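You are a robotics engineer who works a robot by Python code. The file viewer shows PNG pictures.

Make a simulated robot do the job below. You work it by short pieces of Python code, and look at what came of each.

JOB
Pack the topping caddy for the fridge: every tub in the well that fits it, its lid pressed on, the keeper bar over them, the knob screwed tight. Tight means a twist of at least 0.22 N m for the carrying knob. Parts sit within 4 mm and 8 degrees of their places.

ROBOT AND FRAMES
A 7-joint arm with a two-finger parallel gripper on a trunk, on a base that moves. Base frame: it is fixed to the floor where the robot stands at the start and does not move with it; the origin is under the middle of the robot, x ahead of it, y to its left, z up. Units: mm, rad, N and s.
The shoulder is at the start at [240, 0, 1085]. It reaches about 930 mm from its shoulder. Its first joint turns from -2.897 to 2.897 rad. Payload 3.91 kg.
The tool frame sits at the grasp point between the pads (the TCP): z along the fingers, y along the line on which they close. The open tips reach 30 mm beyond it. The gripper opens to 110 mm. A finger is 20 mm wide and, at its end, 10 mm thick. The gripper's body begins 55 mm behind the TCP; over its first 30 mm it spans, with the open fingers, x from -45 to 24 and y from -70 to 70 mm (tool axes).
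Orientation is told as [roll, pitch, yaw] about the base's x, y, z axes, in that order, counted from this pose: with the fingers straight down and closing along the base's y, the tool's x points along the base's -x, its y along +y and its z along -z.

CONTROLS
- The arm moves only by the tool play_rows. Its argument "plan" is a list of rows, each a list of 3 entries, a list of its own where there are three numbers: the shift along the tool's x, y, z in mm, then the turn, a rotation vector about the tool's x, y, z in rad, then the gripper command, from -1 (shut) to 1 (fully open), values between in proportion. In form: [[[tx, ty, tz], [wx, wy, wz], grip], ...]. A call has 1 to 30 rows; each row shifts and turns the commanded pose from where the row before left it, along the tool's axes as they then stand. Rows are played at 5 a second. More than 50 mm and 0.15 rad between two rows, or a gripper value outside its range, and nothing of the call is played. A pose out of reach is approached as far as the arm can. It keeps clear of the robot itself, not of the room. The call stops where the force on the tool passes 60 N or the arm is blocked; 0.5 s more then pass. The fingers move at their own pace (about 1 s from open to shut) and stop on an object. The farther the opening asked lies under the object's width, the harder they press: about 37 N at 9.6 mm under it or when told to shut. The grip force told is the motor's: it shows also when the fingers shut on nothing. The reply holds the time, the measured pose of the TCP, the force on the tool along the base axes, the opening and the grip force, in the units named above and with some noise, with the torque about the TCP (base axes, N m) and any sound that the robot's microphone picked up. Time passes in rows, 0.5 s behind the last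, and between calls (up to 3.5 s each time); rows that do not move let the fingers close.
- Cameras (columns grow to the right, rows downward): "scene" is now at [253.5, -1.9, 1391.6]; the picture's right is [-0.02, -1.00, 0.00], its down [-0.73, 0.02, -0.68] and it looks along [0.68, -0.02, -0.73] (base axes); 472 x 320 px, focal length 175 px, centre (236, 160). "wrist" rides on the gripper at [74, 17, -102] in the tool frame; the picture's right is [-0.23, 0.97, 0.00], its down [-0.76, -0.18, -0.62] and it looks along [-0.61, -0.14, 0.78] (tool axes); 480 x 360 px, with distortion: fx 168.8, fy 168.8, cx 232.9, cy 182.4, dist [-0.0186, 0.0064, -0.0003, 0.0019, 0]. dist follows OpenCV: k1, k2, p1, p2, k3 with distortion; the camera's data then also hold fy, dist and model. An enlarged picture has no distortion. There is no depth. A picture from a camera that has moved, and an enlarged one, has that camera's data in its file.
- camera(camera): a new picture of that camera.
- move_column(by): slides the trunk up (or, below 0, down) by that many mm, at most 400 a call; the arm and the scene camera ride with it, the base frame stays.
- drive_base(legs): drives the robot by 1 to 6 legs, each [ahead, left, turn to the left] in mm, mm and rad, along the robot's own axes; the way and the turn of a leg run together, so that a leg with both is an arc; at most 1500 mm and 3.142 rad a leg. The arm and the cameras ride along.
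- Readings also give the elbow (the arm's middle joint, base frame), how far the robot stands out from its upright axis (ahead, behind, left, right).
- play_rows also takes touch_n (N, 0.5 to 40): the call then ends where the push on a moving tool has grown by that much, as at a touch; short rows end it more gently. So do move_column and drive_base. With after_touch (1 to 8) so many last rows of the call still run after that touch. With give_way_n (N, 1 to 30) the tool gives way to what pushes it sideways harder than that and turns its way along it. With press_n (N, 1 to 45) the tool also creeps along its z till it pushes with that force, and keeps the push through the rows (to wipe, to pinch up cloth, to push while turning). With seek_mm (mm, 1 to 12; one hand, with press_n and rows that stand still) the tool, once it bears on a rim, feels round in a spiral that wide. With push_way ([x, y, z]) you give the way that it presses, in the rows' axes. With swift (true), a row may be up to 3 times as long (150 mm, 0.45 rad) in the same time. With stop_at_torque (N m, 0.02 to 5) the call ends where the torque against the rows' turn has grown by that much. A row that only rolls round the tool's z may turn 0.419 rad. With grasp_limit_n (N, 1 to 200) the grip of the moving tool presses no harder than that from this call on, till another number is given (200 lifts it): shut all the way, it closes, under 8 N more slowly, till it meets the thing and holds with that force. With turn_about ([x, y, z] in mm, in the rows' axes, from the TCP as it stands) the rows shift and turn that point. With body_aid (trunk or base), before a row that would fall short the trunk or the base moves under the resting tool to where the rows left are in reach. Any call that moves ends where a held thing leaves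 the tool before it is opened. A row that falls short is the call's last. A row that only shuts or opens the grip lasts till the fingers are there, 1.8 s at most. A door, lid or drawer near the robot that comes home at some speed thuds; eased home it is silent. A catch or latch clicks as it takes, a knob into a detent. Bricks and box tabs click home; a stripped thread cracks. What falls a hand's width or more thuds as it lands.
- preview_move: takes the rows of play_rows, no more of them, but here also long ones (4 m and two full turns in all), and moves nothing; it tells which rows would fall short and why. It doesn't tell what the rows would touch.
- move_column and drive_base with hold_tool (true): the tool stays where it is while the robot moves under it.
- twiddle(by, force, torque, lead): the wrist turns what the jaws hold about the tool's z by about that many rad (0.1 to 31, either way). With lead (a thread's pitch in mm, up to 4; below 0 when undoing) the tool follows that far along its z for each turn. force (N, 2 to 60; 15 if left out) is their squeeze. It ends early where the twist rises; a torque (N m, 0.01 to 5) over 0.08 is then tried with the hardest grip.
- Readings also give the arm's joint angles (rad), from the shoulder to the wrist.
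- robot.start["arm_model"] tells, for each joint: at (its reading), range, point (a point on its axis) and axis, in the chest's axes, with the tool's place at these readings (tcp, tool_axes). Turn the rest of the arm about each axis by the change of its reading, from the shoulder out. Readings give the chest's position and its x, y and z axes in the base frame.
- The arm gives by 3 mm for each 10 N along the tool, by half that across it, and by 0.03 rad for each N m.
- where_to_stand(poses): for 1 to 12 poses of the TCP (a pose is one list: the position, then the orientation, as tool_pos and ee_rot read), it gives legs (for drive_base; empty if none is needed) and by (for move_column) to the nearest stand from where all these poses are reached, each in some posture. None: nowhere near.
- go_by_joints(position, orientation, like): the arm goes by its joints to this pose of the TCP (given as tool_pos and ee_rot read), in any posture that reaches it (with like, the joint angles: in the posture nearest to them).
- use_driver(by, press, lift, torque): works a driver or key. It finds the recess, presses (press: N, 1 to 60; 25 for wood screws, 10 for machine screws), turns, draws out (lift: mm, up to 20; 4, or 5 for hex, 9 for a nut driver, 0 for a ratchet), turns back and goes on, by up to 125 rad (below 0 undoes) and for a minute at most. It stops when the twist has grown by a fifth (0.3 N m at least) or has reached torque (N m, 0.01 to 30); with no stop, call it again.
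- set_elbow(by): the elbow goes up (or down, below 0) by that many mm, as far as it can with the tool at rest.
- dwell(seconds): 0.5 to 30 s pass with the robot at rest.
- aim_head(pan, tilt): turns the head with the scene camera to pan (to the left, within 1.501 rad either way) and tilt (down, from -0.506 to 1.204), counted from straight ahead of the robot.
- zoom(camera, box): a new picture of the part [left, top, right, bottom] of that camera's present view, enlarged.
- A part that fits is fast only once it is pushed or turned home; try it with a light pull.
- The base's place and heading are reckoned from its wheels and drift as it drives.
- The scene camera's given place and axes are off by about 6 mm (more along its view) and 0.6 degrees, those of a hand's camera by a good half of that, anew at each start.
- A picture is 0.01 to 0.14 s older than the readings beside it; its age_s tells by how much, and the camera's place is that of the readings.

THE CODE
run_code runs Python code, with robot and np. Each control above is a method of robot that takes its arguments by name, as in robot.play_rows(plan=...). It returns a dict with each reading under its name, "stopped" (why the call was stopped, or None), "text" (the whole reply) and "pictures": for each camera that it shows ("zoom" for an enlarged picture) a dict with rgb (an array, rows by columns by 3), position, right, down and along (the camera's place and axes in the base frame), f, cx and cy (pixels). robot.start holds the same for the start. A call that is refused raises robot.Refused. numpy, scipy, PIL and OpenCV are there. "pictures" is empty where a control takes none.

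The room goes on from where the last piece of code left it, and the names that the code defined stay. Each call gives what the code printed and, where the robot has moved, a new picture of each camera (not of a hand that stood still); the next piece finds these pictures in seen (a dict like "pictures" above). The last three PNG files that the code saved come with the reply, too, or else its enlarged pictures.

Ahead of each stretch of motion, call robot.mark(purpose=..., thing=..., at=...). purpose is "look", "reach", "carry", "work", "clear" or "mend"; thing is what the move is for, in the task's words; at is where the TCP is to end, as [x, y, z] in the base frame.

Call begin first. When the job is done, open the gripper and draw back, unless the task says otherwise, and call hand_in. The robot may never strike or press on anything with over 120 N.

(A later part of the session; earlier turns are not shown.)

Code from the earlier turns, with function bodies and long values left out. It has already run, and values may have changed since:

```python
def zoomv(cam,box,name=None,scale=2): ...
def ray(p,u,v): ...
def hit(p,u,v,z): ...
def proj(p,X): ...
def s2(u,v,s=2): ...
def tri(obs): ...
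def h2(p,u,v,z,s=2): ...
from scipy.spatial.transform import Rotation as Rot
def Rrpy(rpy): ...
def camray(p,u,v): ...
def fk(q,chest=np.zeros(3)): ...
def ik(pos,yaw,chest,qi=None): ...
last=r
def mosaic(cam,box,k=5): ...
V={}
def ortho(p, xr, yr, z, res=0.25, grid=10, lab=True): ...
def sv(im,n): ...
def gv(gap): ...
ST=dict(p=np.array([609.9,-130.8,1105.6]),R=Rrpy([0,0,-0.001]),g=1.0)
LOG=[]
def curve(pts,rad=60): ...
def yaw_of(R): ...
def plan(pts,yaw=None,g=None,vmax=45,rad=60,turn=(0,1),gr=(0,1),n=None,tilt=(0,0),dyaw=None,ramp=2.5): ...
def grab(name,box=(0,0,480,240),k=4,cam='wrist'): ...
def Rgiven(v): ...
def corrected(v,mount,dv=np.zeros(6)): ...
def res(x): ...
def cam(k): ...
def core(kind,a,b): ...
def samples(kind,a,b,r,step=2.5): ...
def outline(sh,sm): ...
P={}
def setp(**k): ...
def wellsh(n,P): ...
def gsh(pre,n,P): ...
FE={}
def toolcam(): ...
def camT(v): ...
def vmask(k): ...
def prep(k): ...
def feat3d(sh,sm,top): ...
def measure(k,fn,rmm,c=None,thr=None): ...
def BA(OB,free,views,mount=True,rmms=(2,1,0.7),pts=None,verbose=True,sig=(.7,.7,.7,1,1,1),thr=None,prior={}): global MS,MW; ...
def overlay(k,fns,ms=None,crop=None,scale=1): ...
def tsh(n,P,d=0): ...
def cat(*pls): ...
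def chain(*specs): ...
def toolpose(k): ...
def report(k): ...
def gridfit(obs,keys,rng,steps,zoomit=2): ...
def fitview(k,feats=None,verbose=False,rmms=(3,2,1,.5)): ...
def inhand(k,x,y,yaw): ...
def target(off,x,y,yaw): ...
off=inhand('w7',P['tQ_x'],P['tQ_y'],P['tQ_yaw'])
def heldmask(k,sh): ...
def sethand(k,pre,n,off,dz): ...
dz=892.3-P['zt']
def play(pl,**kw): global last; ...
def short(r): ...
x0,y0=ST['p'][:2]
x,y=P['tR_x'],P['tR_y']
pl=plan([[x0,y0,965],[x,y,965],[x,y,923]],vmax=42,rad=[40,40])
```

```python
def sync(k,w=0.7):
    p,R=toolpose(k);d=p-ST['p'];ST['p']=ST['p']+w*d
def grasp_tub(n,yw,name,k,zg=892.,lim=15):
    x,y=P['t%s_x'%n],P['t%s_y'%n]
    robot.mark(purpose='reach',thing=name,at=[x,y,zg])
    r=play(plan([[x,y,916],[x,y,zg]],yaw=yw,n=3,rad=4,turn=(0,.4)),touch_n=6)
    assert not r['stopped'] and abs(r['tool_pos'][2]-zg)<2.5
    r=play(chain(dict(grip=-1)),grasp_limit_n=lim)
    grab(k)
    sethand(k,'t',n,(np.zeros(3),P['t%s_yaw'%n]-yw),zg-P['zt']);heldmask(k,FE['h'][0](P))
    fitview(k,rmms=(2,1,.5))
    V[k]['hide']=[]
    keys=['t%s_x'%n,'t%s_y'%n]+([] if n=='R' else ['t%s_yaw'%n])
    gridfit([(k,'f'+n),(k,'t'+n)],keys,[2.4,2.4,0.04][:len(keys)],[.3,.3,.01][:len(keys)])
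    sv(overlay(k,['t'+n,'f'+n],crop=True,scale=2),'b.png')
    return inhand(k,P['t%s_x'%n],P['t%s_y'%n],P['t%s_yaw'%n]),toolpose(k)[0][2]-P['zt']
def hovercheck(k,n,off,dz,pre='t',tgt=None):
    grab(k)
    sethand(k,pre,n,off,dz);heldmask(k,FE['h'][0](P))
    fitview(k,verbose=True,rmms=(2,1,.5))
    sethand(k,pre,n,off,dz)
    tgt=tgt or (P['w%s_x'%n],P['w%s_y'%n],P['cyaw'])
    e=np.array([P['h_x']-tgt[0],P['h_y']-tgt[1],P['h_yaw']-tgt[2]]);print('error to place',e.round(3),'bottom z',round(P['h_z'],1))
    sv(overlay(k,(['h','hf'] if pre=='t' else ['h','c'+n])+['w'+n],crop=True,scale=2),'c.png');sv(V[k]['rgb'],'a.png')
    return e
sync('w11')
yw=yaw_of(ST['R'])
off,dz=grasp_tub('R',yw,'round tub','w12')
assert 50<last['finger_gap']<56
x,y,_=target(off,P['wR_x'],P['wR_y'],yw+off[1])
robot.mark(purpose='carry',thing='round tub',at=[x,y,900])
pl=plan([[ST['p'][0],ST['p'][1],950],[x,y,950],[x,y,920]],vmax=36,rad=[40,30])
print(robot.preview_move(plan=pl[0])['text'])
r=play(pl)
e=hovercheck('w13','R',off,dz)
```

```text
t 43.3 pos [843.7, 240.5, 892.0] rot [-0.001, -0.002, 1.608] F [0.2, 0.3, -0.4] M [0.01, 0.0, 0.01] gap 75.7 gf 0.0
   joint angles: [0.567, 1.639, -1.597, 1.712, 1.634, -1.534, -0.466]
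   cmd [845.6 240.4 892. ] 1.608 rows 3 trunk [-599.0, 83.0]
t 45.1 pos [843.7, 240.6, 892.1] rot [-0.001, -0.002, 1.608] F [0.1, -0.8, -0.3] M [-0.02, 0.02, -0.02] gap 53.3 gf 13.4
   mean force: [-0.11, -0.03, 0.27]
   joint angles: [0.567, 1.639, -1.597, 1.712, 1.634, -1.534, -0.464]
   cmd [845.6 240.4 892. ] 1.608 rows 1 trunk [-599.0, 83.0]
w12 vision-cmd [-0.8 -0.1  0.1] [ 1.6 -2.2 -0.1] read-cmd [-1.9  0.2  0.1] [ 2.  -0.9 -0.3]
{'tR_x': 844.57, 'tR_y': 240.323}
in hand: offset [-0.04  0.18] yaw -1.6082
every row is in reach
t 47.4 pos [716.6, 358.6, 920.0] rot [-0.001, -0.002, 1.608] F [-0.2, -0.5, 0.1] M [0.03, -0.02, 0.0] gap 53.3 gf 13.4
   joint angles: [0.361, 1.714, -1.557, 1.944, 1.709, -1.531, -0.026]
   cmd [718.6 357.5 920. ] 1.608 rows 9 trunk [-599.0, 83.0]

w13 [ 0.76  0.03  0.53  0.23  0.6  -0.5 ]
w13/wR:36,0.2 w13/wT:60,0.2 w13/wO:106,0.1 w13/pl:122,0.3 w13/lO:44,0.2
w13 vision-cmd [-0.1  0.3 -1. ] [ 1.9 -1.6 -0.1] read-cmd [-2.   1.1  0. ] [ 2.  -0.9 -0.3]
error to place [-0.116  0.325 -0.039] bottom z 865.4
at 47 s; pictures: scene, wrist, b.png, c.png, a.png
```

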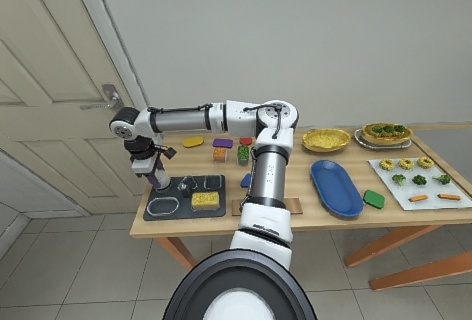

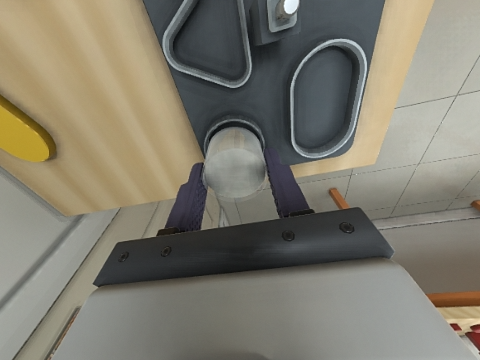

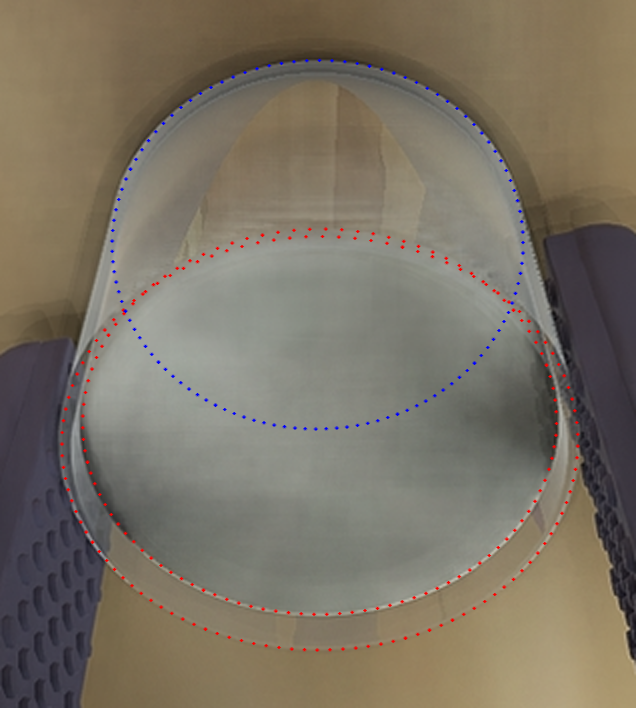

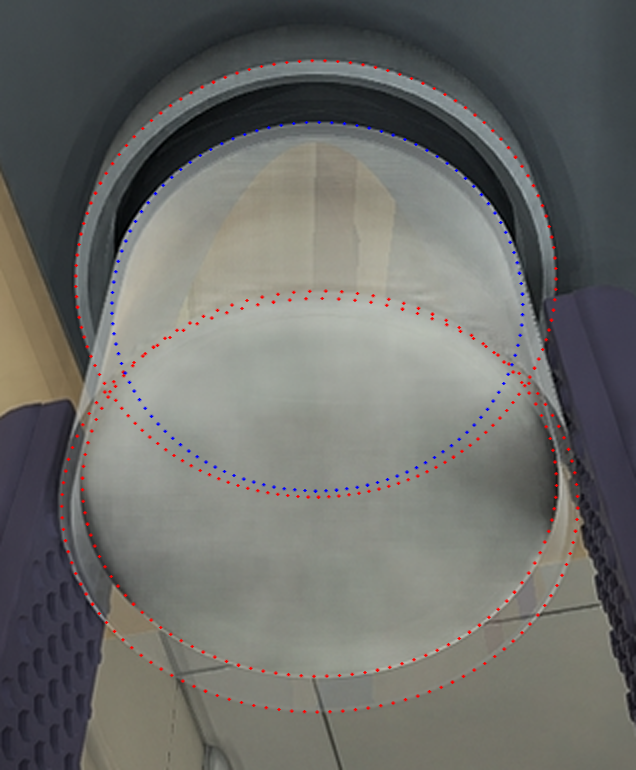

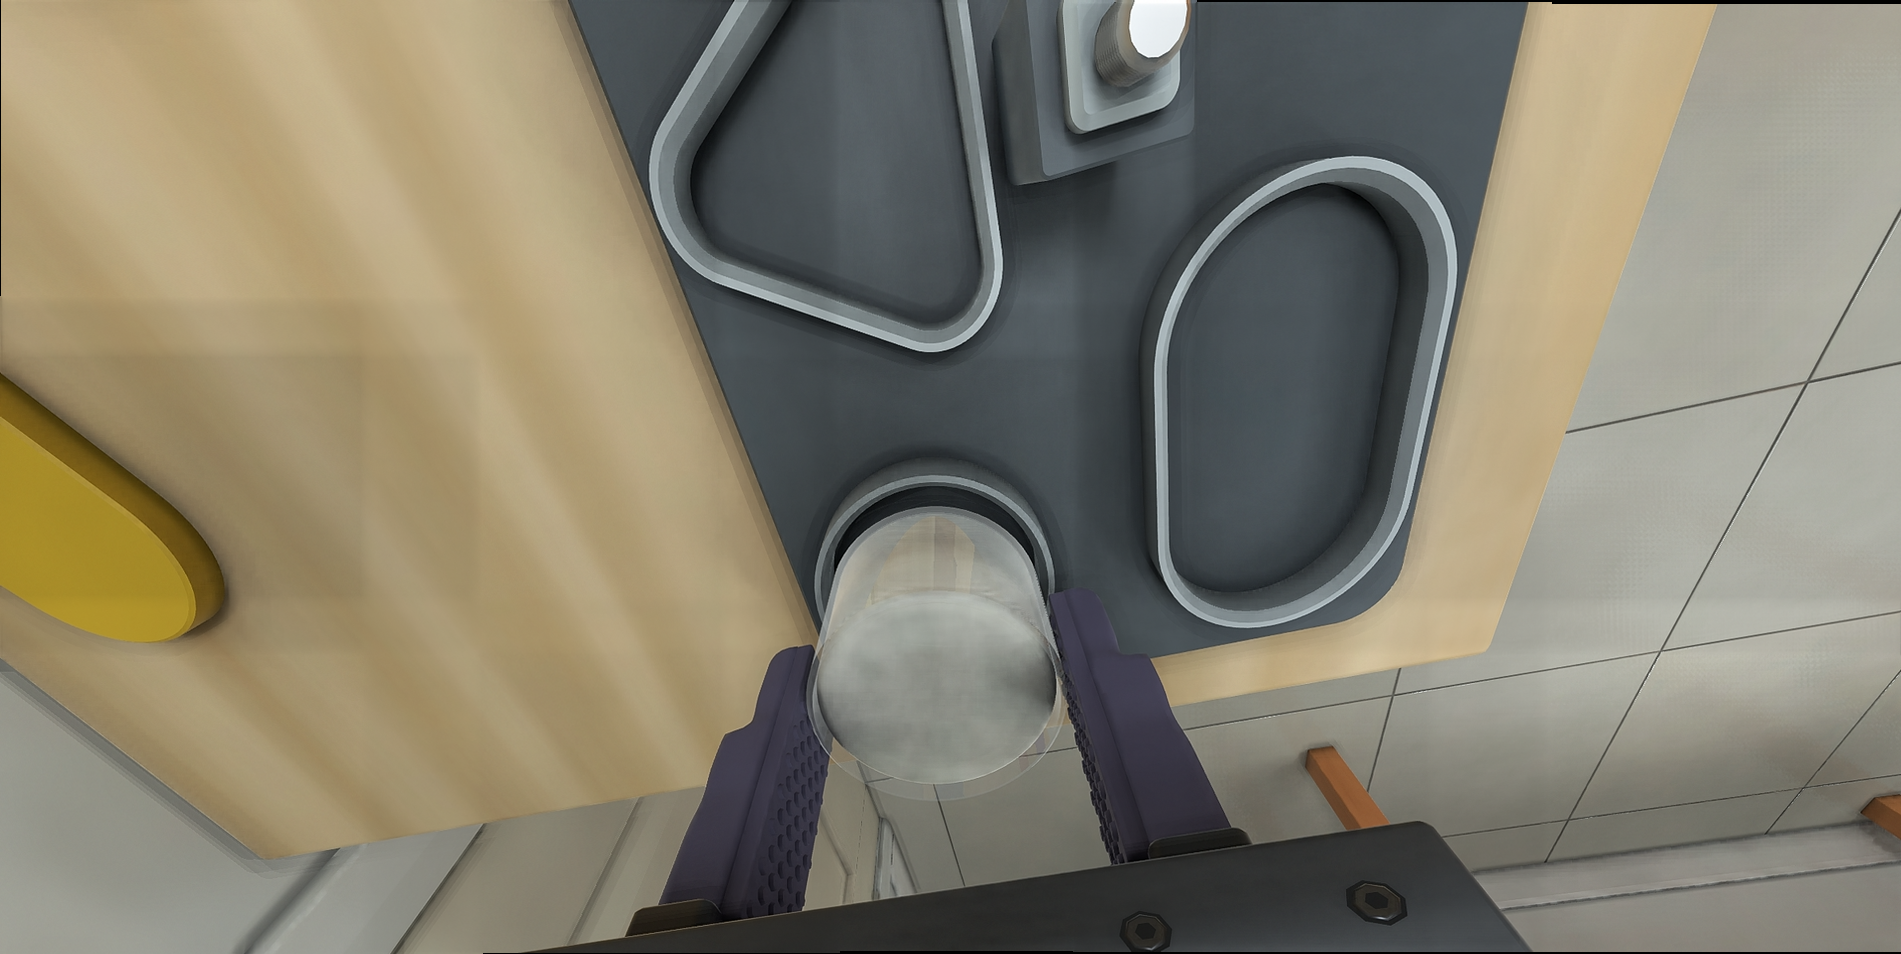

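```python
def seat_tub(e,dyaw=0):
    x,y=ST['p'][:2]-e[:2]+[0.3,0]
    r=play(plan([[x,y,916],[x,y,897]],yaw=yaw_of(ST['R'])+dyaw,n=4,rad=2,turn=(0,.3)),touch_n=7)
    return r['tool_pos'][2]<902.5
def release(name,gap):
    robot.mark(purpose='clear',thing=name,at=[ST['p'][0],ST['p'][1],935])
    return play(chain(dict(grip=gv(gap))))
def approach_tub(n,yw,name,k,zc=965,via=[],g=None):
    x0,y0=ST['p'][:2];x,y=P['t%s_x'%n],P['t%s_y'%n]
    robot.mark(purpose='reach',thing=name,at=[x,y,892])
    pl=plan([[x0,y0,zc]]+via+[[x,y,zc],[x,y,923]],yaw=yw,vmax=42,rad=40,turn=(.2,.9))
    t=robot.preview_move(plan=pl[0])['text'];print(t);assert t.startswith('every')
    r=play(pl)
    sv(grab(k)['rgb'],'a.png')
    fitview(k,verbose=True,rmms=(2,1,.5))
    keys=['t%s_x'%n,'t%s_y'%n]+([] if n=='R' else ['t%s_yaw'%n])
    gridfit([(k,'f'+n),(k,'t'+n)],keys,[2.4,2.4,0.04][:len(keys)],[.3,.3,.01][:len(keys)])
    sv(overlay(k,['t'+n,'f'+n],crop=True,scale=2),'b.png');sync(k)
ok=seat_tub(e)
if ok:
    release('round tub',74)
    approach_tub('S',P['tS_yaw']+np.pi/2,'square tub','w14')
```

```text
t 49.2 pos [716.9, 356.9, 901.2] rot [-0.001, -0.002, 1.608] F [-0.6, 0.4, 1.0] M [-0.01, -0.02, -0.01] gap 53.3 gf 13.6
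   joint angles: [0.361, 1.684, -1.587, 1.951, 1.67, -1.513, -0.023]
   stopped in row 4: the force on the tool changed by as much as was asked; the commanded pose now lies on the row's line, as far along as the tool got
   cmd [719.  357.2 901.3] 1.608 rows 4 trunk [-597.0, 86.0]
t 50.0 pos [716.9, 356.9, 901.1] rot [-0.001, -0.002, 1.608] F [-0.1, 0.4, 0.2] M [-0.01, 0.04, 0.03] gap 74.3 gf 0.1
   mean force: [0.01, -0.38, 0.24]
   joint angles: [0.361, 1.684, -1.587, 1.951, 1.67, -1.513, -0.023]
   cmd [719.  357.2 901.3] 1.608 rows 1 trunk [-597.0, 86.0]
every row is in reach
t 52.4 pos [852.8, 159.1, 922.5] rot [0.0, 0.001, 1.459] F [0.3, -0.3, -0.4] M [-0.02, 0.01, 0.0] gap 74.3 gf 0.1
   joint angles: [0.738, 1.656, -1.536, 1.735, 1.66, -1.592, -0.461]
   cmd [855.6 158.9 923. ] 1.462 rows 10 trunk [-597.0, 86.0]

w14 [ 1.16 -0.1   0.79  1.59  0.66  1.77]
w14/wT:47,0.0 w14/wS:84,0.3 w14/wO:69,0.1 w14/wQ:48,0.0 w14/pl:125,0.9 w14/lO:14,0.0 w14/lQ:55,0.2 w14/lR:69,0.2
w14 vision-cmd [-1.  -0.8 -0.7] [-0.3 -1.7 -2.7] read-cmd [-2.8  0.2 -0.5] [-1.   0.1 -2.9]
{'tS_x': 855.438, 'tS_y': 158.983, 'tS_yaw': -0.109}
at 52 s; pictures: scene, wrist, a.png, b.png
```

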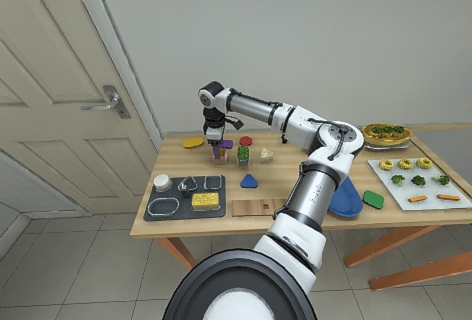

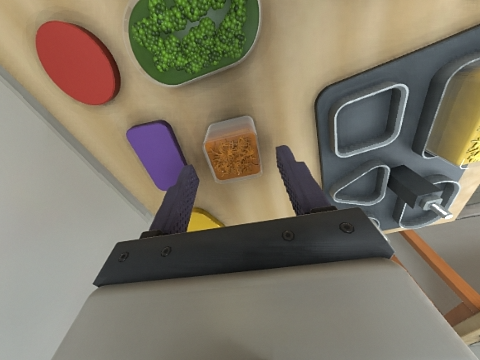

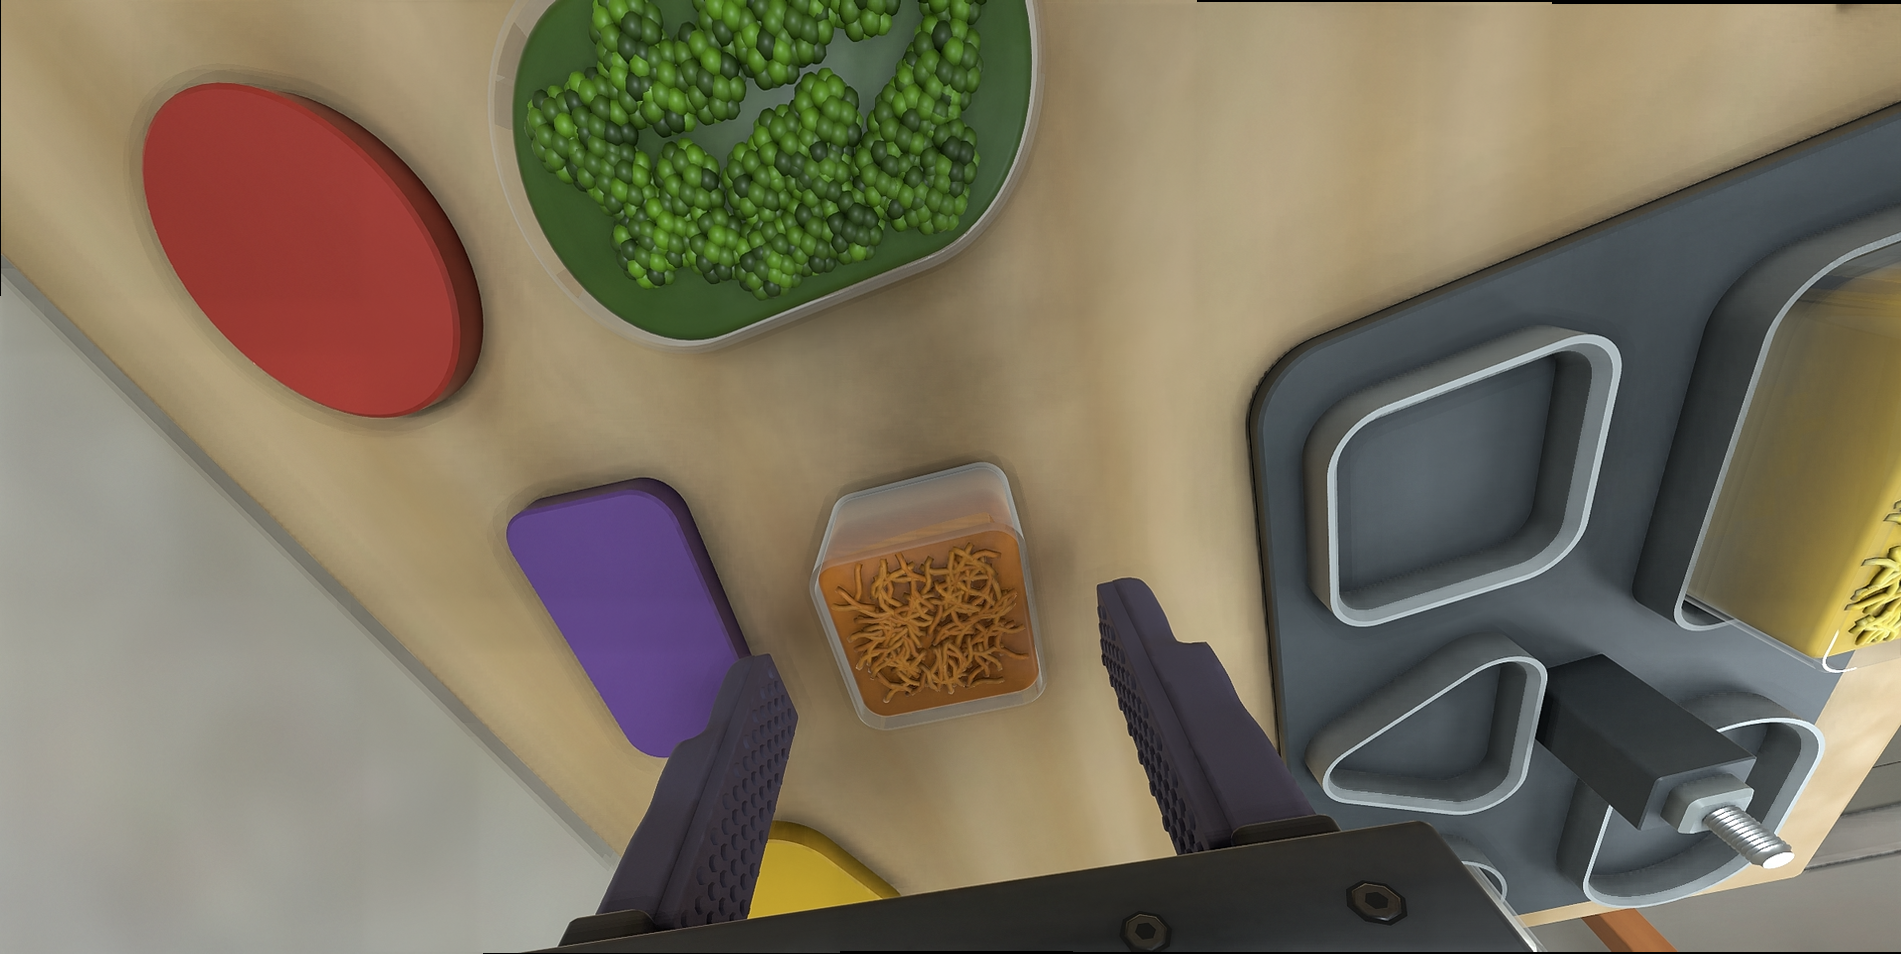

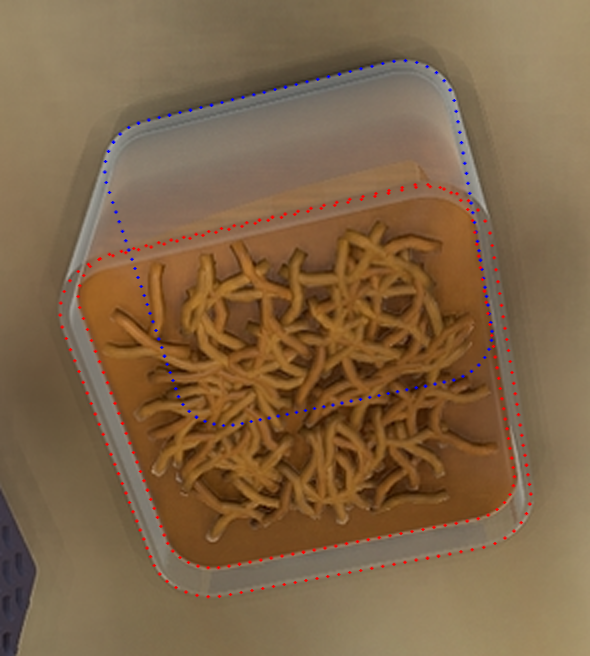

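```python
def carry_tub(n,name,off,wyaw,zc,via=[],rad=[40,30],turn=(.15,.85)):
    x,y,yw=target(off,P['w%s_x'%n],P['w%s_y'%n],wyaw)
    robot.mark(purpose='carry',thing=name,at=[x,y,900])
    pl=plan([[ST['p'][0],ST['p'][1],zc]]+via+[[x,y,zc],[x,y,920]],yaw=yw,vmax=38,rad=rad,turn=turn)
    t=robot.preview_move(plan=pl[0])['text'];print(t);assert t.startswith('every')
    return play(pl)
off,dz=grasp_tub('S',P['tS_yaw']+np.pi/2,'square tub','w15')
assert 47<last['finger_gap']<53
carry_tub('S','square tub',off,P['cyaw'],945)
e=hovercheck('w16','S',off,dz)
```

```text
t 54.1 pos [854.0, 160.1, 891.0] rot [0.0, 0.001, 1.459] F [0.2, 0.2, -1.0] M [-0.02, 0.0, 0.0] gap 74.3 gf 0.3
   joint angles: [0.733, 1.611, -1.576, 1.738, 1.606, -1.56, -0.456]
   cmd [855.4 159.  892. ] 1.462 rows 3 trunk [-597.0, 86.0]
t 55.9 pos [854.0, 159.9, 891.1] rot [0.0, 0.001, 1.459] F [0.0, 0.6, -0.2] M [-0.03, 0.0, -0.01] gap 50.5 gf 13.8
   mean force: [0.2, -0.13, -0.17]
   joint angles: [0.735, 1.609, -1.576, 1.738, 1.607, -1.56, -0.456]
   cmd [855.4 159.  892. ] 1.462 rows 1 trunk [-597.0, 86.0]
w15 vision-cmd [-0.  1. -1.] [-0.8 -2.2 -3. ] read-cmd [-1.4  0.9 -0.9] [-1.   0.1 -2.9]
{'tS_x': 855.138, 'tS_y': 159.083, 'tS_yaw': -0.112}
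in hand: offset [-0.91  0.16] yaw -1.5711
every row is in reach
t 57.8 pos [722.0, 180.9, 917.7] rot [0.0, -0.006, 1.607] F [0.6, -0.4, -1.3] M [0.02, 0.0, -0.02] gap 50.5 gf 13.9
   joint angles: [0.869, 1.679, -1.492, 2.18, 1.705, -1.567, -0.291]
   cmd [724.7 178.8 920. ] 1.61 rows 7 trunk [-597.0, 86.0]

w16 [ 0.99 -0.95  1.02  1.39  1.33  0.34]
w16/wT:11,0.2 w16/wS:34,0.3 w16/wQ:56,0.5 w16/pl:115,0.2 w16/lO:66,0.3 w16/lQ:79,0.5 w16/lT:16,1.2 w16/bar:17,1.5
w16 vision-cmd [-0.7  1.9 -2. ] [ 5.3 -0.4 -1.8] read-cmd [-2.7  2.1 -2.3] [ 6.   0.2 -2.9]
error to place [-0.702  1.882 -0.002] bottom z 865.5
at 58 s; pictures: scene, wrist, b.png, c.png, a.png
```

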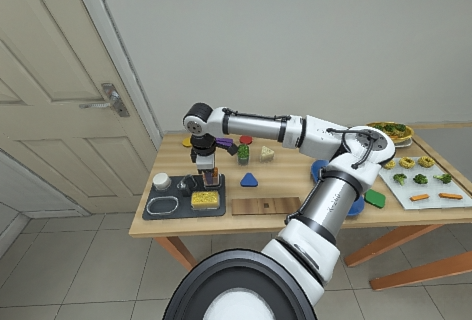

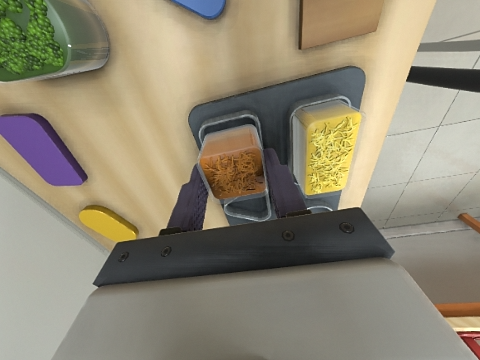

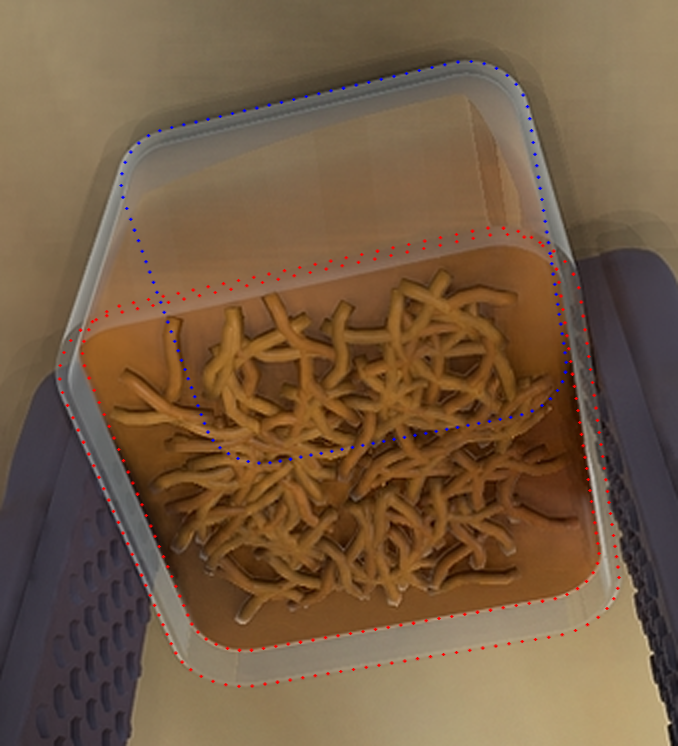

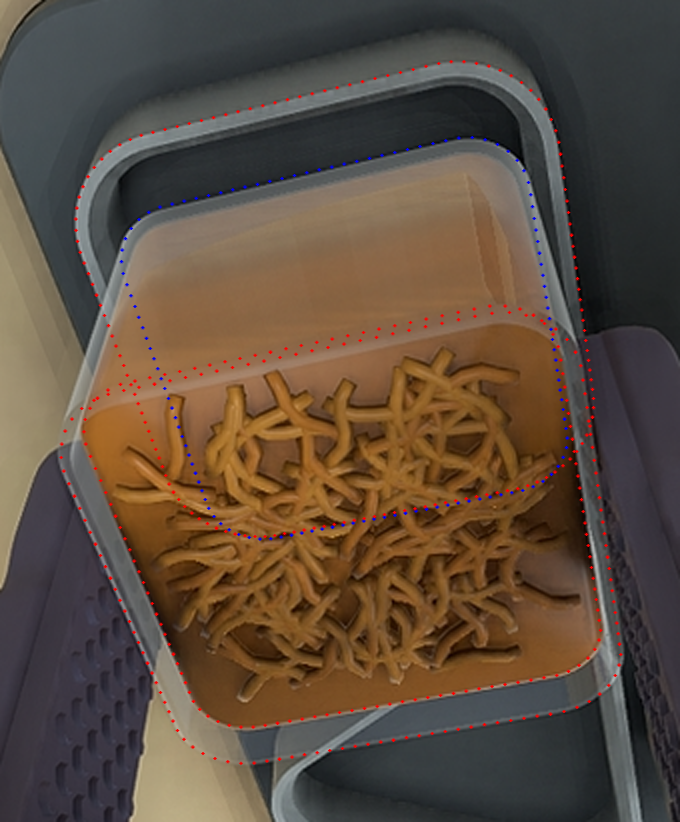

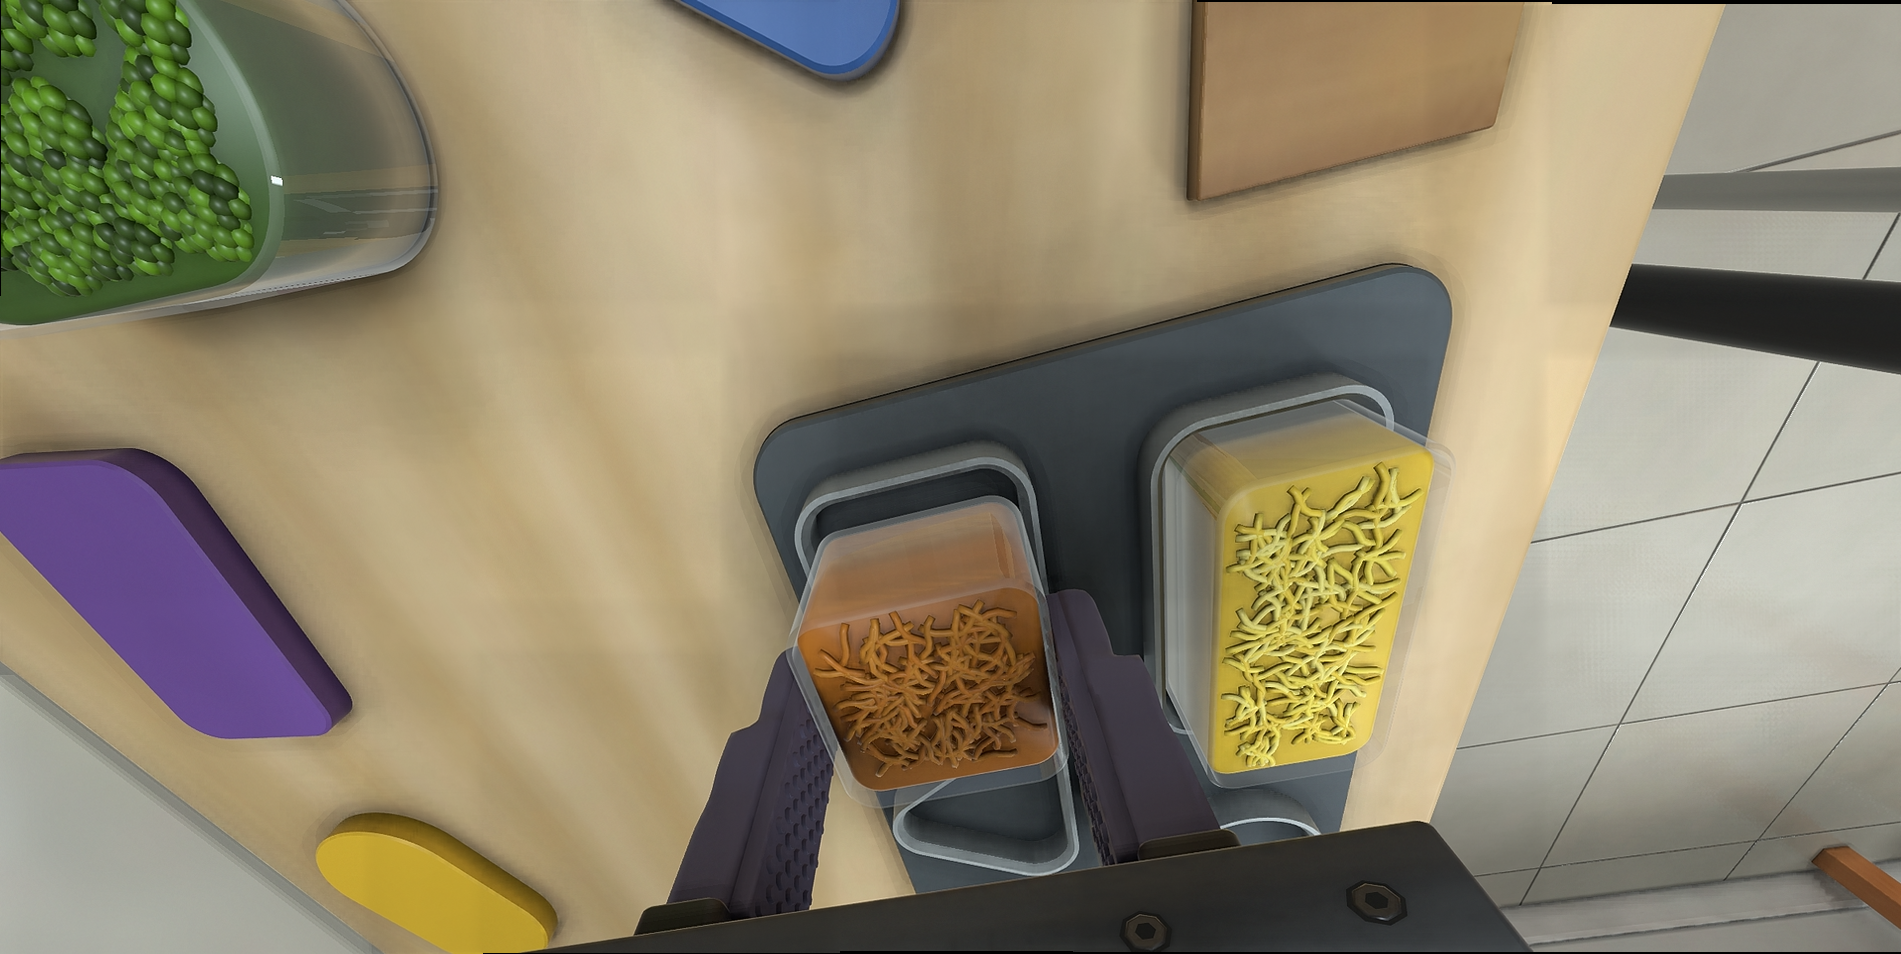

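```python
ok=seat_tub(e*0.75)
if ok:
    release('square tub',72)
    approach_tub('T',P['tT_yaw']+np.pi/6,'triangular tub','w17',zc=955)
```

```text
t 59.6 pos [723.7, 178.9, 899.1] rot [-0.002, -0.004, 1.607] F [-0.2, 0.4, 0.9] M [-0.03, 0.04, 0.0] gap 50.5 gf 13.5
   joint angles: [0.873, 1.651, -1.532, 2.183, 1.658, -1.552, -0.295]
   stopped in row 4: the force on the tool changed by as much as was asked; the commanded pose now lies on the row's line, as far along as the tool got
   cmd [725.5 177.4 899.1] 1.61 rows 4 trunk [-591.0, 91.0]
t 60.5 pos [723.7, 178.9, 899.1] rot [-0.002, -0.004, 1.607] F [-0.3, -0.3, 0.4] M [-0.02, 0.0, 0.0] gap 71.7 gf 0.1
   mean force: [0.12, 0.27, 0.38]
   joint angles: [0.873, 1.651, -1.534, 2.183, 1.658, -1.552, -0.295]
   cmd [725.5 177.4 899.1] 1.61 rows 1 trunk [-591.0, 91.0]
every row is in reach
t 62.9 pos [845.0, -29.3, 923.9] rot [0.004, 0.002, 0.851] F [0.4, -0.5, 0.2] M [0.01, -0.02, 0.02] gap 71.7 gf 0.2
   joint angles: [1.098, 1.649, -1.529, 1.724, 1.658, -1.604, -0.22]
   cmd [848.3 -30.  923. ] 0.848 rows 10 trunk [-599.0, 83.0]

w17 [-0.13  0.81 -0.72  0.4  -3.04  0.64]
w17/wR:22,0.2 w17/wT:33,0.1 w17/wS:61,0.3 w17/pl:50,0.2 w17/lR:31,0.2 w17/lT:72,0.0 w17/bar:20,0.4
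w17 vision-cmd [-2.2  1.   1. ] [2.3 1.4 0.4] read-cmd [-3.3  0.7  0.9] [1.1 4.3 3.2]
{'tT_x': 847.725, 'tT_y': -29.763, 'tT_yaw': 0.328}
at 63 s; pictures: scene, wrist, a.png, b.png
```

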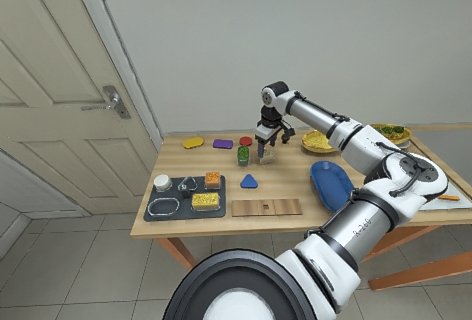

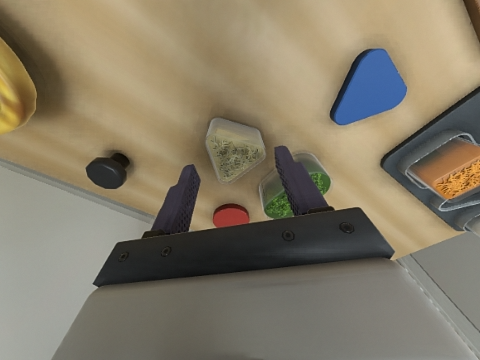

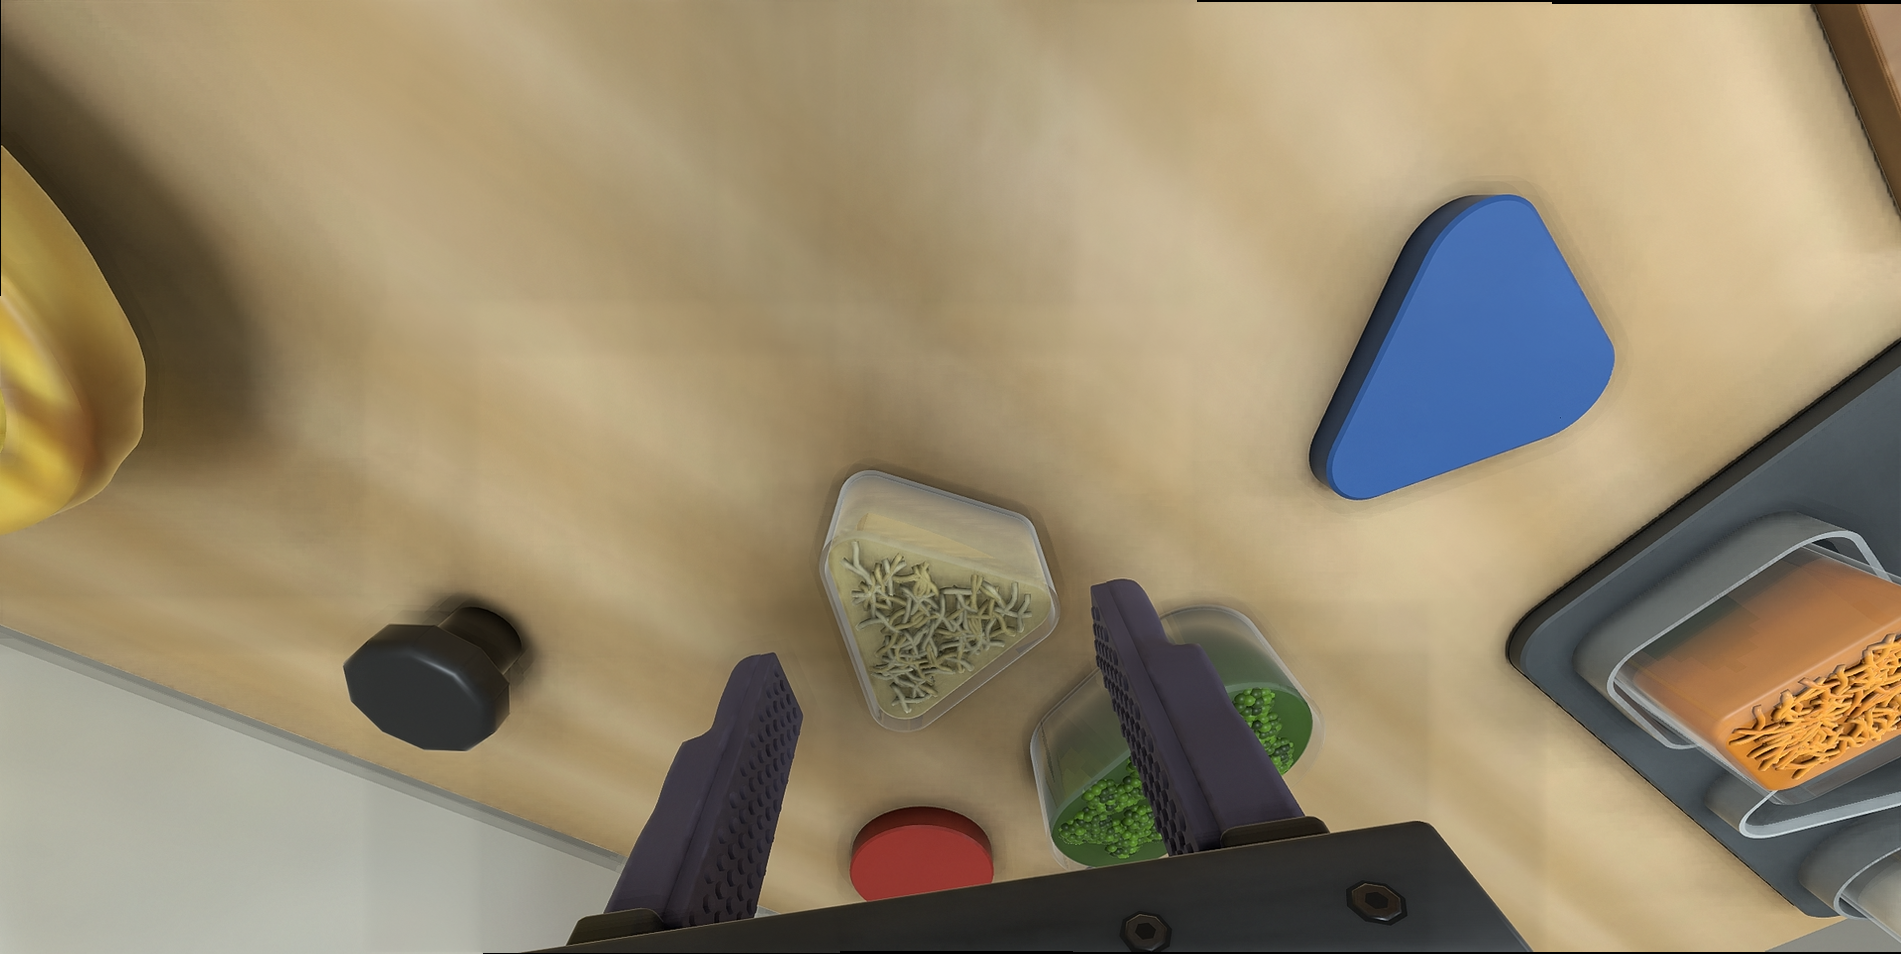

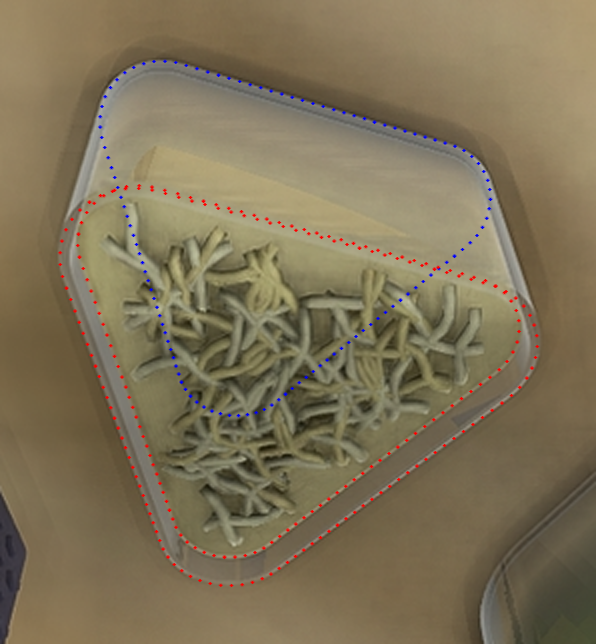

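```python
def grasp_tub(n,yw,name,k,zg=892.,lim=15,dy=0):
    x,y=P['t%s_x'%n]-dy*np.sin(yw),P['t%s_y'%n]+dy*np.cos(yw)
    robot.mark(purpose='reach',thing=name,at=[x,y,zg])
    r=play(plan([[x,y,915],[x,y,zg]],yaw=yw,n=4,rad=4,turn=(0,.4)),touch_n=6)
    assert not r['stopped'] and abs(r['tool_pos'][2]-zg)<2.5
    r=play(chain(dict(grip=-1)),grasp_limit_n=lim)
    grab(k)
    sethand(k,'t',n,(np.array([0,-dy,0]),P['t%s_yaw'%n]-yw),zg-P['zt']);heldmask(k,FE['h'][0](P))
    fitview(k,rmms=(2,1,.5))
    V[k]['hide']=[]
    keys=['t%s_x'%n,'t%s_y'%n]+([] if n=='R' else ['t%s_yaw'%n])
    gridfit([(k,'f'+n),(k,'t'+n)],keys,[2.4,2.4,0.04][:len(keys)],[.3,.3,.01][:len(keys)])
    sv(overlay(k,['t'+n,'f'+n],crop=True,scale=2),'b.png')
    return inhand(k,P['t%s_x'%n],P['t%s_y'%n],P['t%s_yaw'%n]),toolpose(k)[0][2]-P['zt']
off,dz=grasp_tub('T',P['tT_yaw']+np.pi/6,'triangular tub','w18',dy=P['wT_a']/4)
assert 50<last['finger_gap']<56
# over the square tub (top 890) with 25 mm to spare, in from the far side, clear of the post
carry_tub('T','triangular tub',off,P['cyaw'],968,via=[[745,215,968]],rad=[50,50,22])
e=hovercheck('w19','T',off,dz)
```

```text
t 64.6 pos [843.2, -25.1, 892.1] rot [0.004, 0.002, 0.851] F [0.2, 0.0, 0.5] M [0.01, -0.02, -0.01] gap 71.7 gf 0.0
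   joint angles: [1.098, 1.627, -1.578, 1.738, 1.627, -1.557, -0.209]
   cmd [843.4 -26.  892. ] 0.851 rows 4 trunk [-599.0, 83.0]
t 66.2 pos [843.1, -25.0, 892.2] rot [0.004, 0.002, 0.851] F [0.2, 0.4, -0.3] M [0.0, 0.03, 0.03] gap 53.1 gf 12.6
   mean force: [0.01, -0.08, -0.2]
   joint angles: [1.098, 1.627, -1.578, 1.74, 1.627, -1.557, -0.208]
   cmd [843.4 -26.  892. ] 0.851 rows 1 trunk [-599.0, 83.0]
w18 vision-cmd [ 1.7  0.7 -0.3] [ 1.4  2.3 -2.2] read-cmd [-0.3  1.   0.2] [ 1.1  4.3 -0.1]
{'tT_x': 848.225, 'tT_y': -30.163, 'tT_yaw': 0.324}
in hand: offset [-1.6  -5.54] yaw -0.5248
every row is in reach
t 69.5 pos [716.9, 273.5, 919.6] rot [-0.002, 0.002, 0.566] F [0.6, -0.8, -0.8] M [-0.03, -0.03, -0.02] gap 53.1 gf 12.6
   joint angles: [0.6, 1.77, -1.571, 2.093, 1.744, -1.475, 0.92]
   cmd [716.4 273.  920. ] 0.564 rows 14 trunk [-599.0, 83.0]

w19 [ 0.01 -0.56 -0.16  0.44  0.12 -0.77]
w19/wR:25,0.3 w19/wT:25,0.2 w19/wS:60,0.3 w19/wO:106,0.2 w19/wQ:55,0.4 w19/pl:137,0.3 w19/lQ:44,0.3 w19/lR:50,0.5 w19/lT:33,1.1
w19 vision-cmd [ 1.3  1.  -0.5] [-2.4 -0.7 -0.1] read-cmd [ 0.5  0.5 -0.4] [-2.8  0.6  2.5]
error to place [ 1.339  1.002 -0.   ] bottom z 866.3
at 70 s; pictures: scene, wrist, b.png, c.png, a.png
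```

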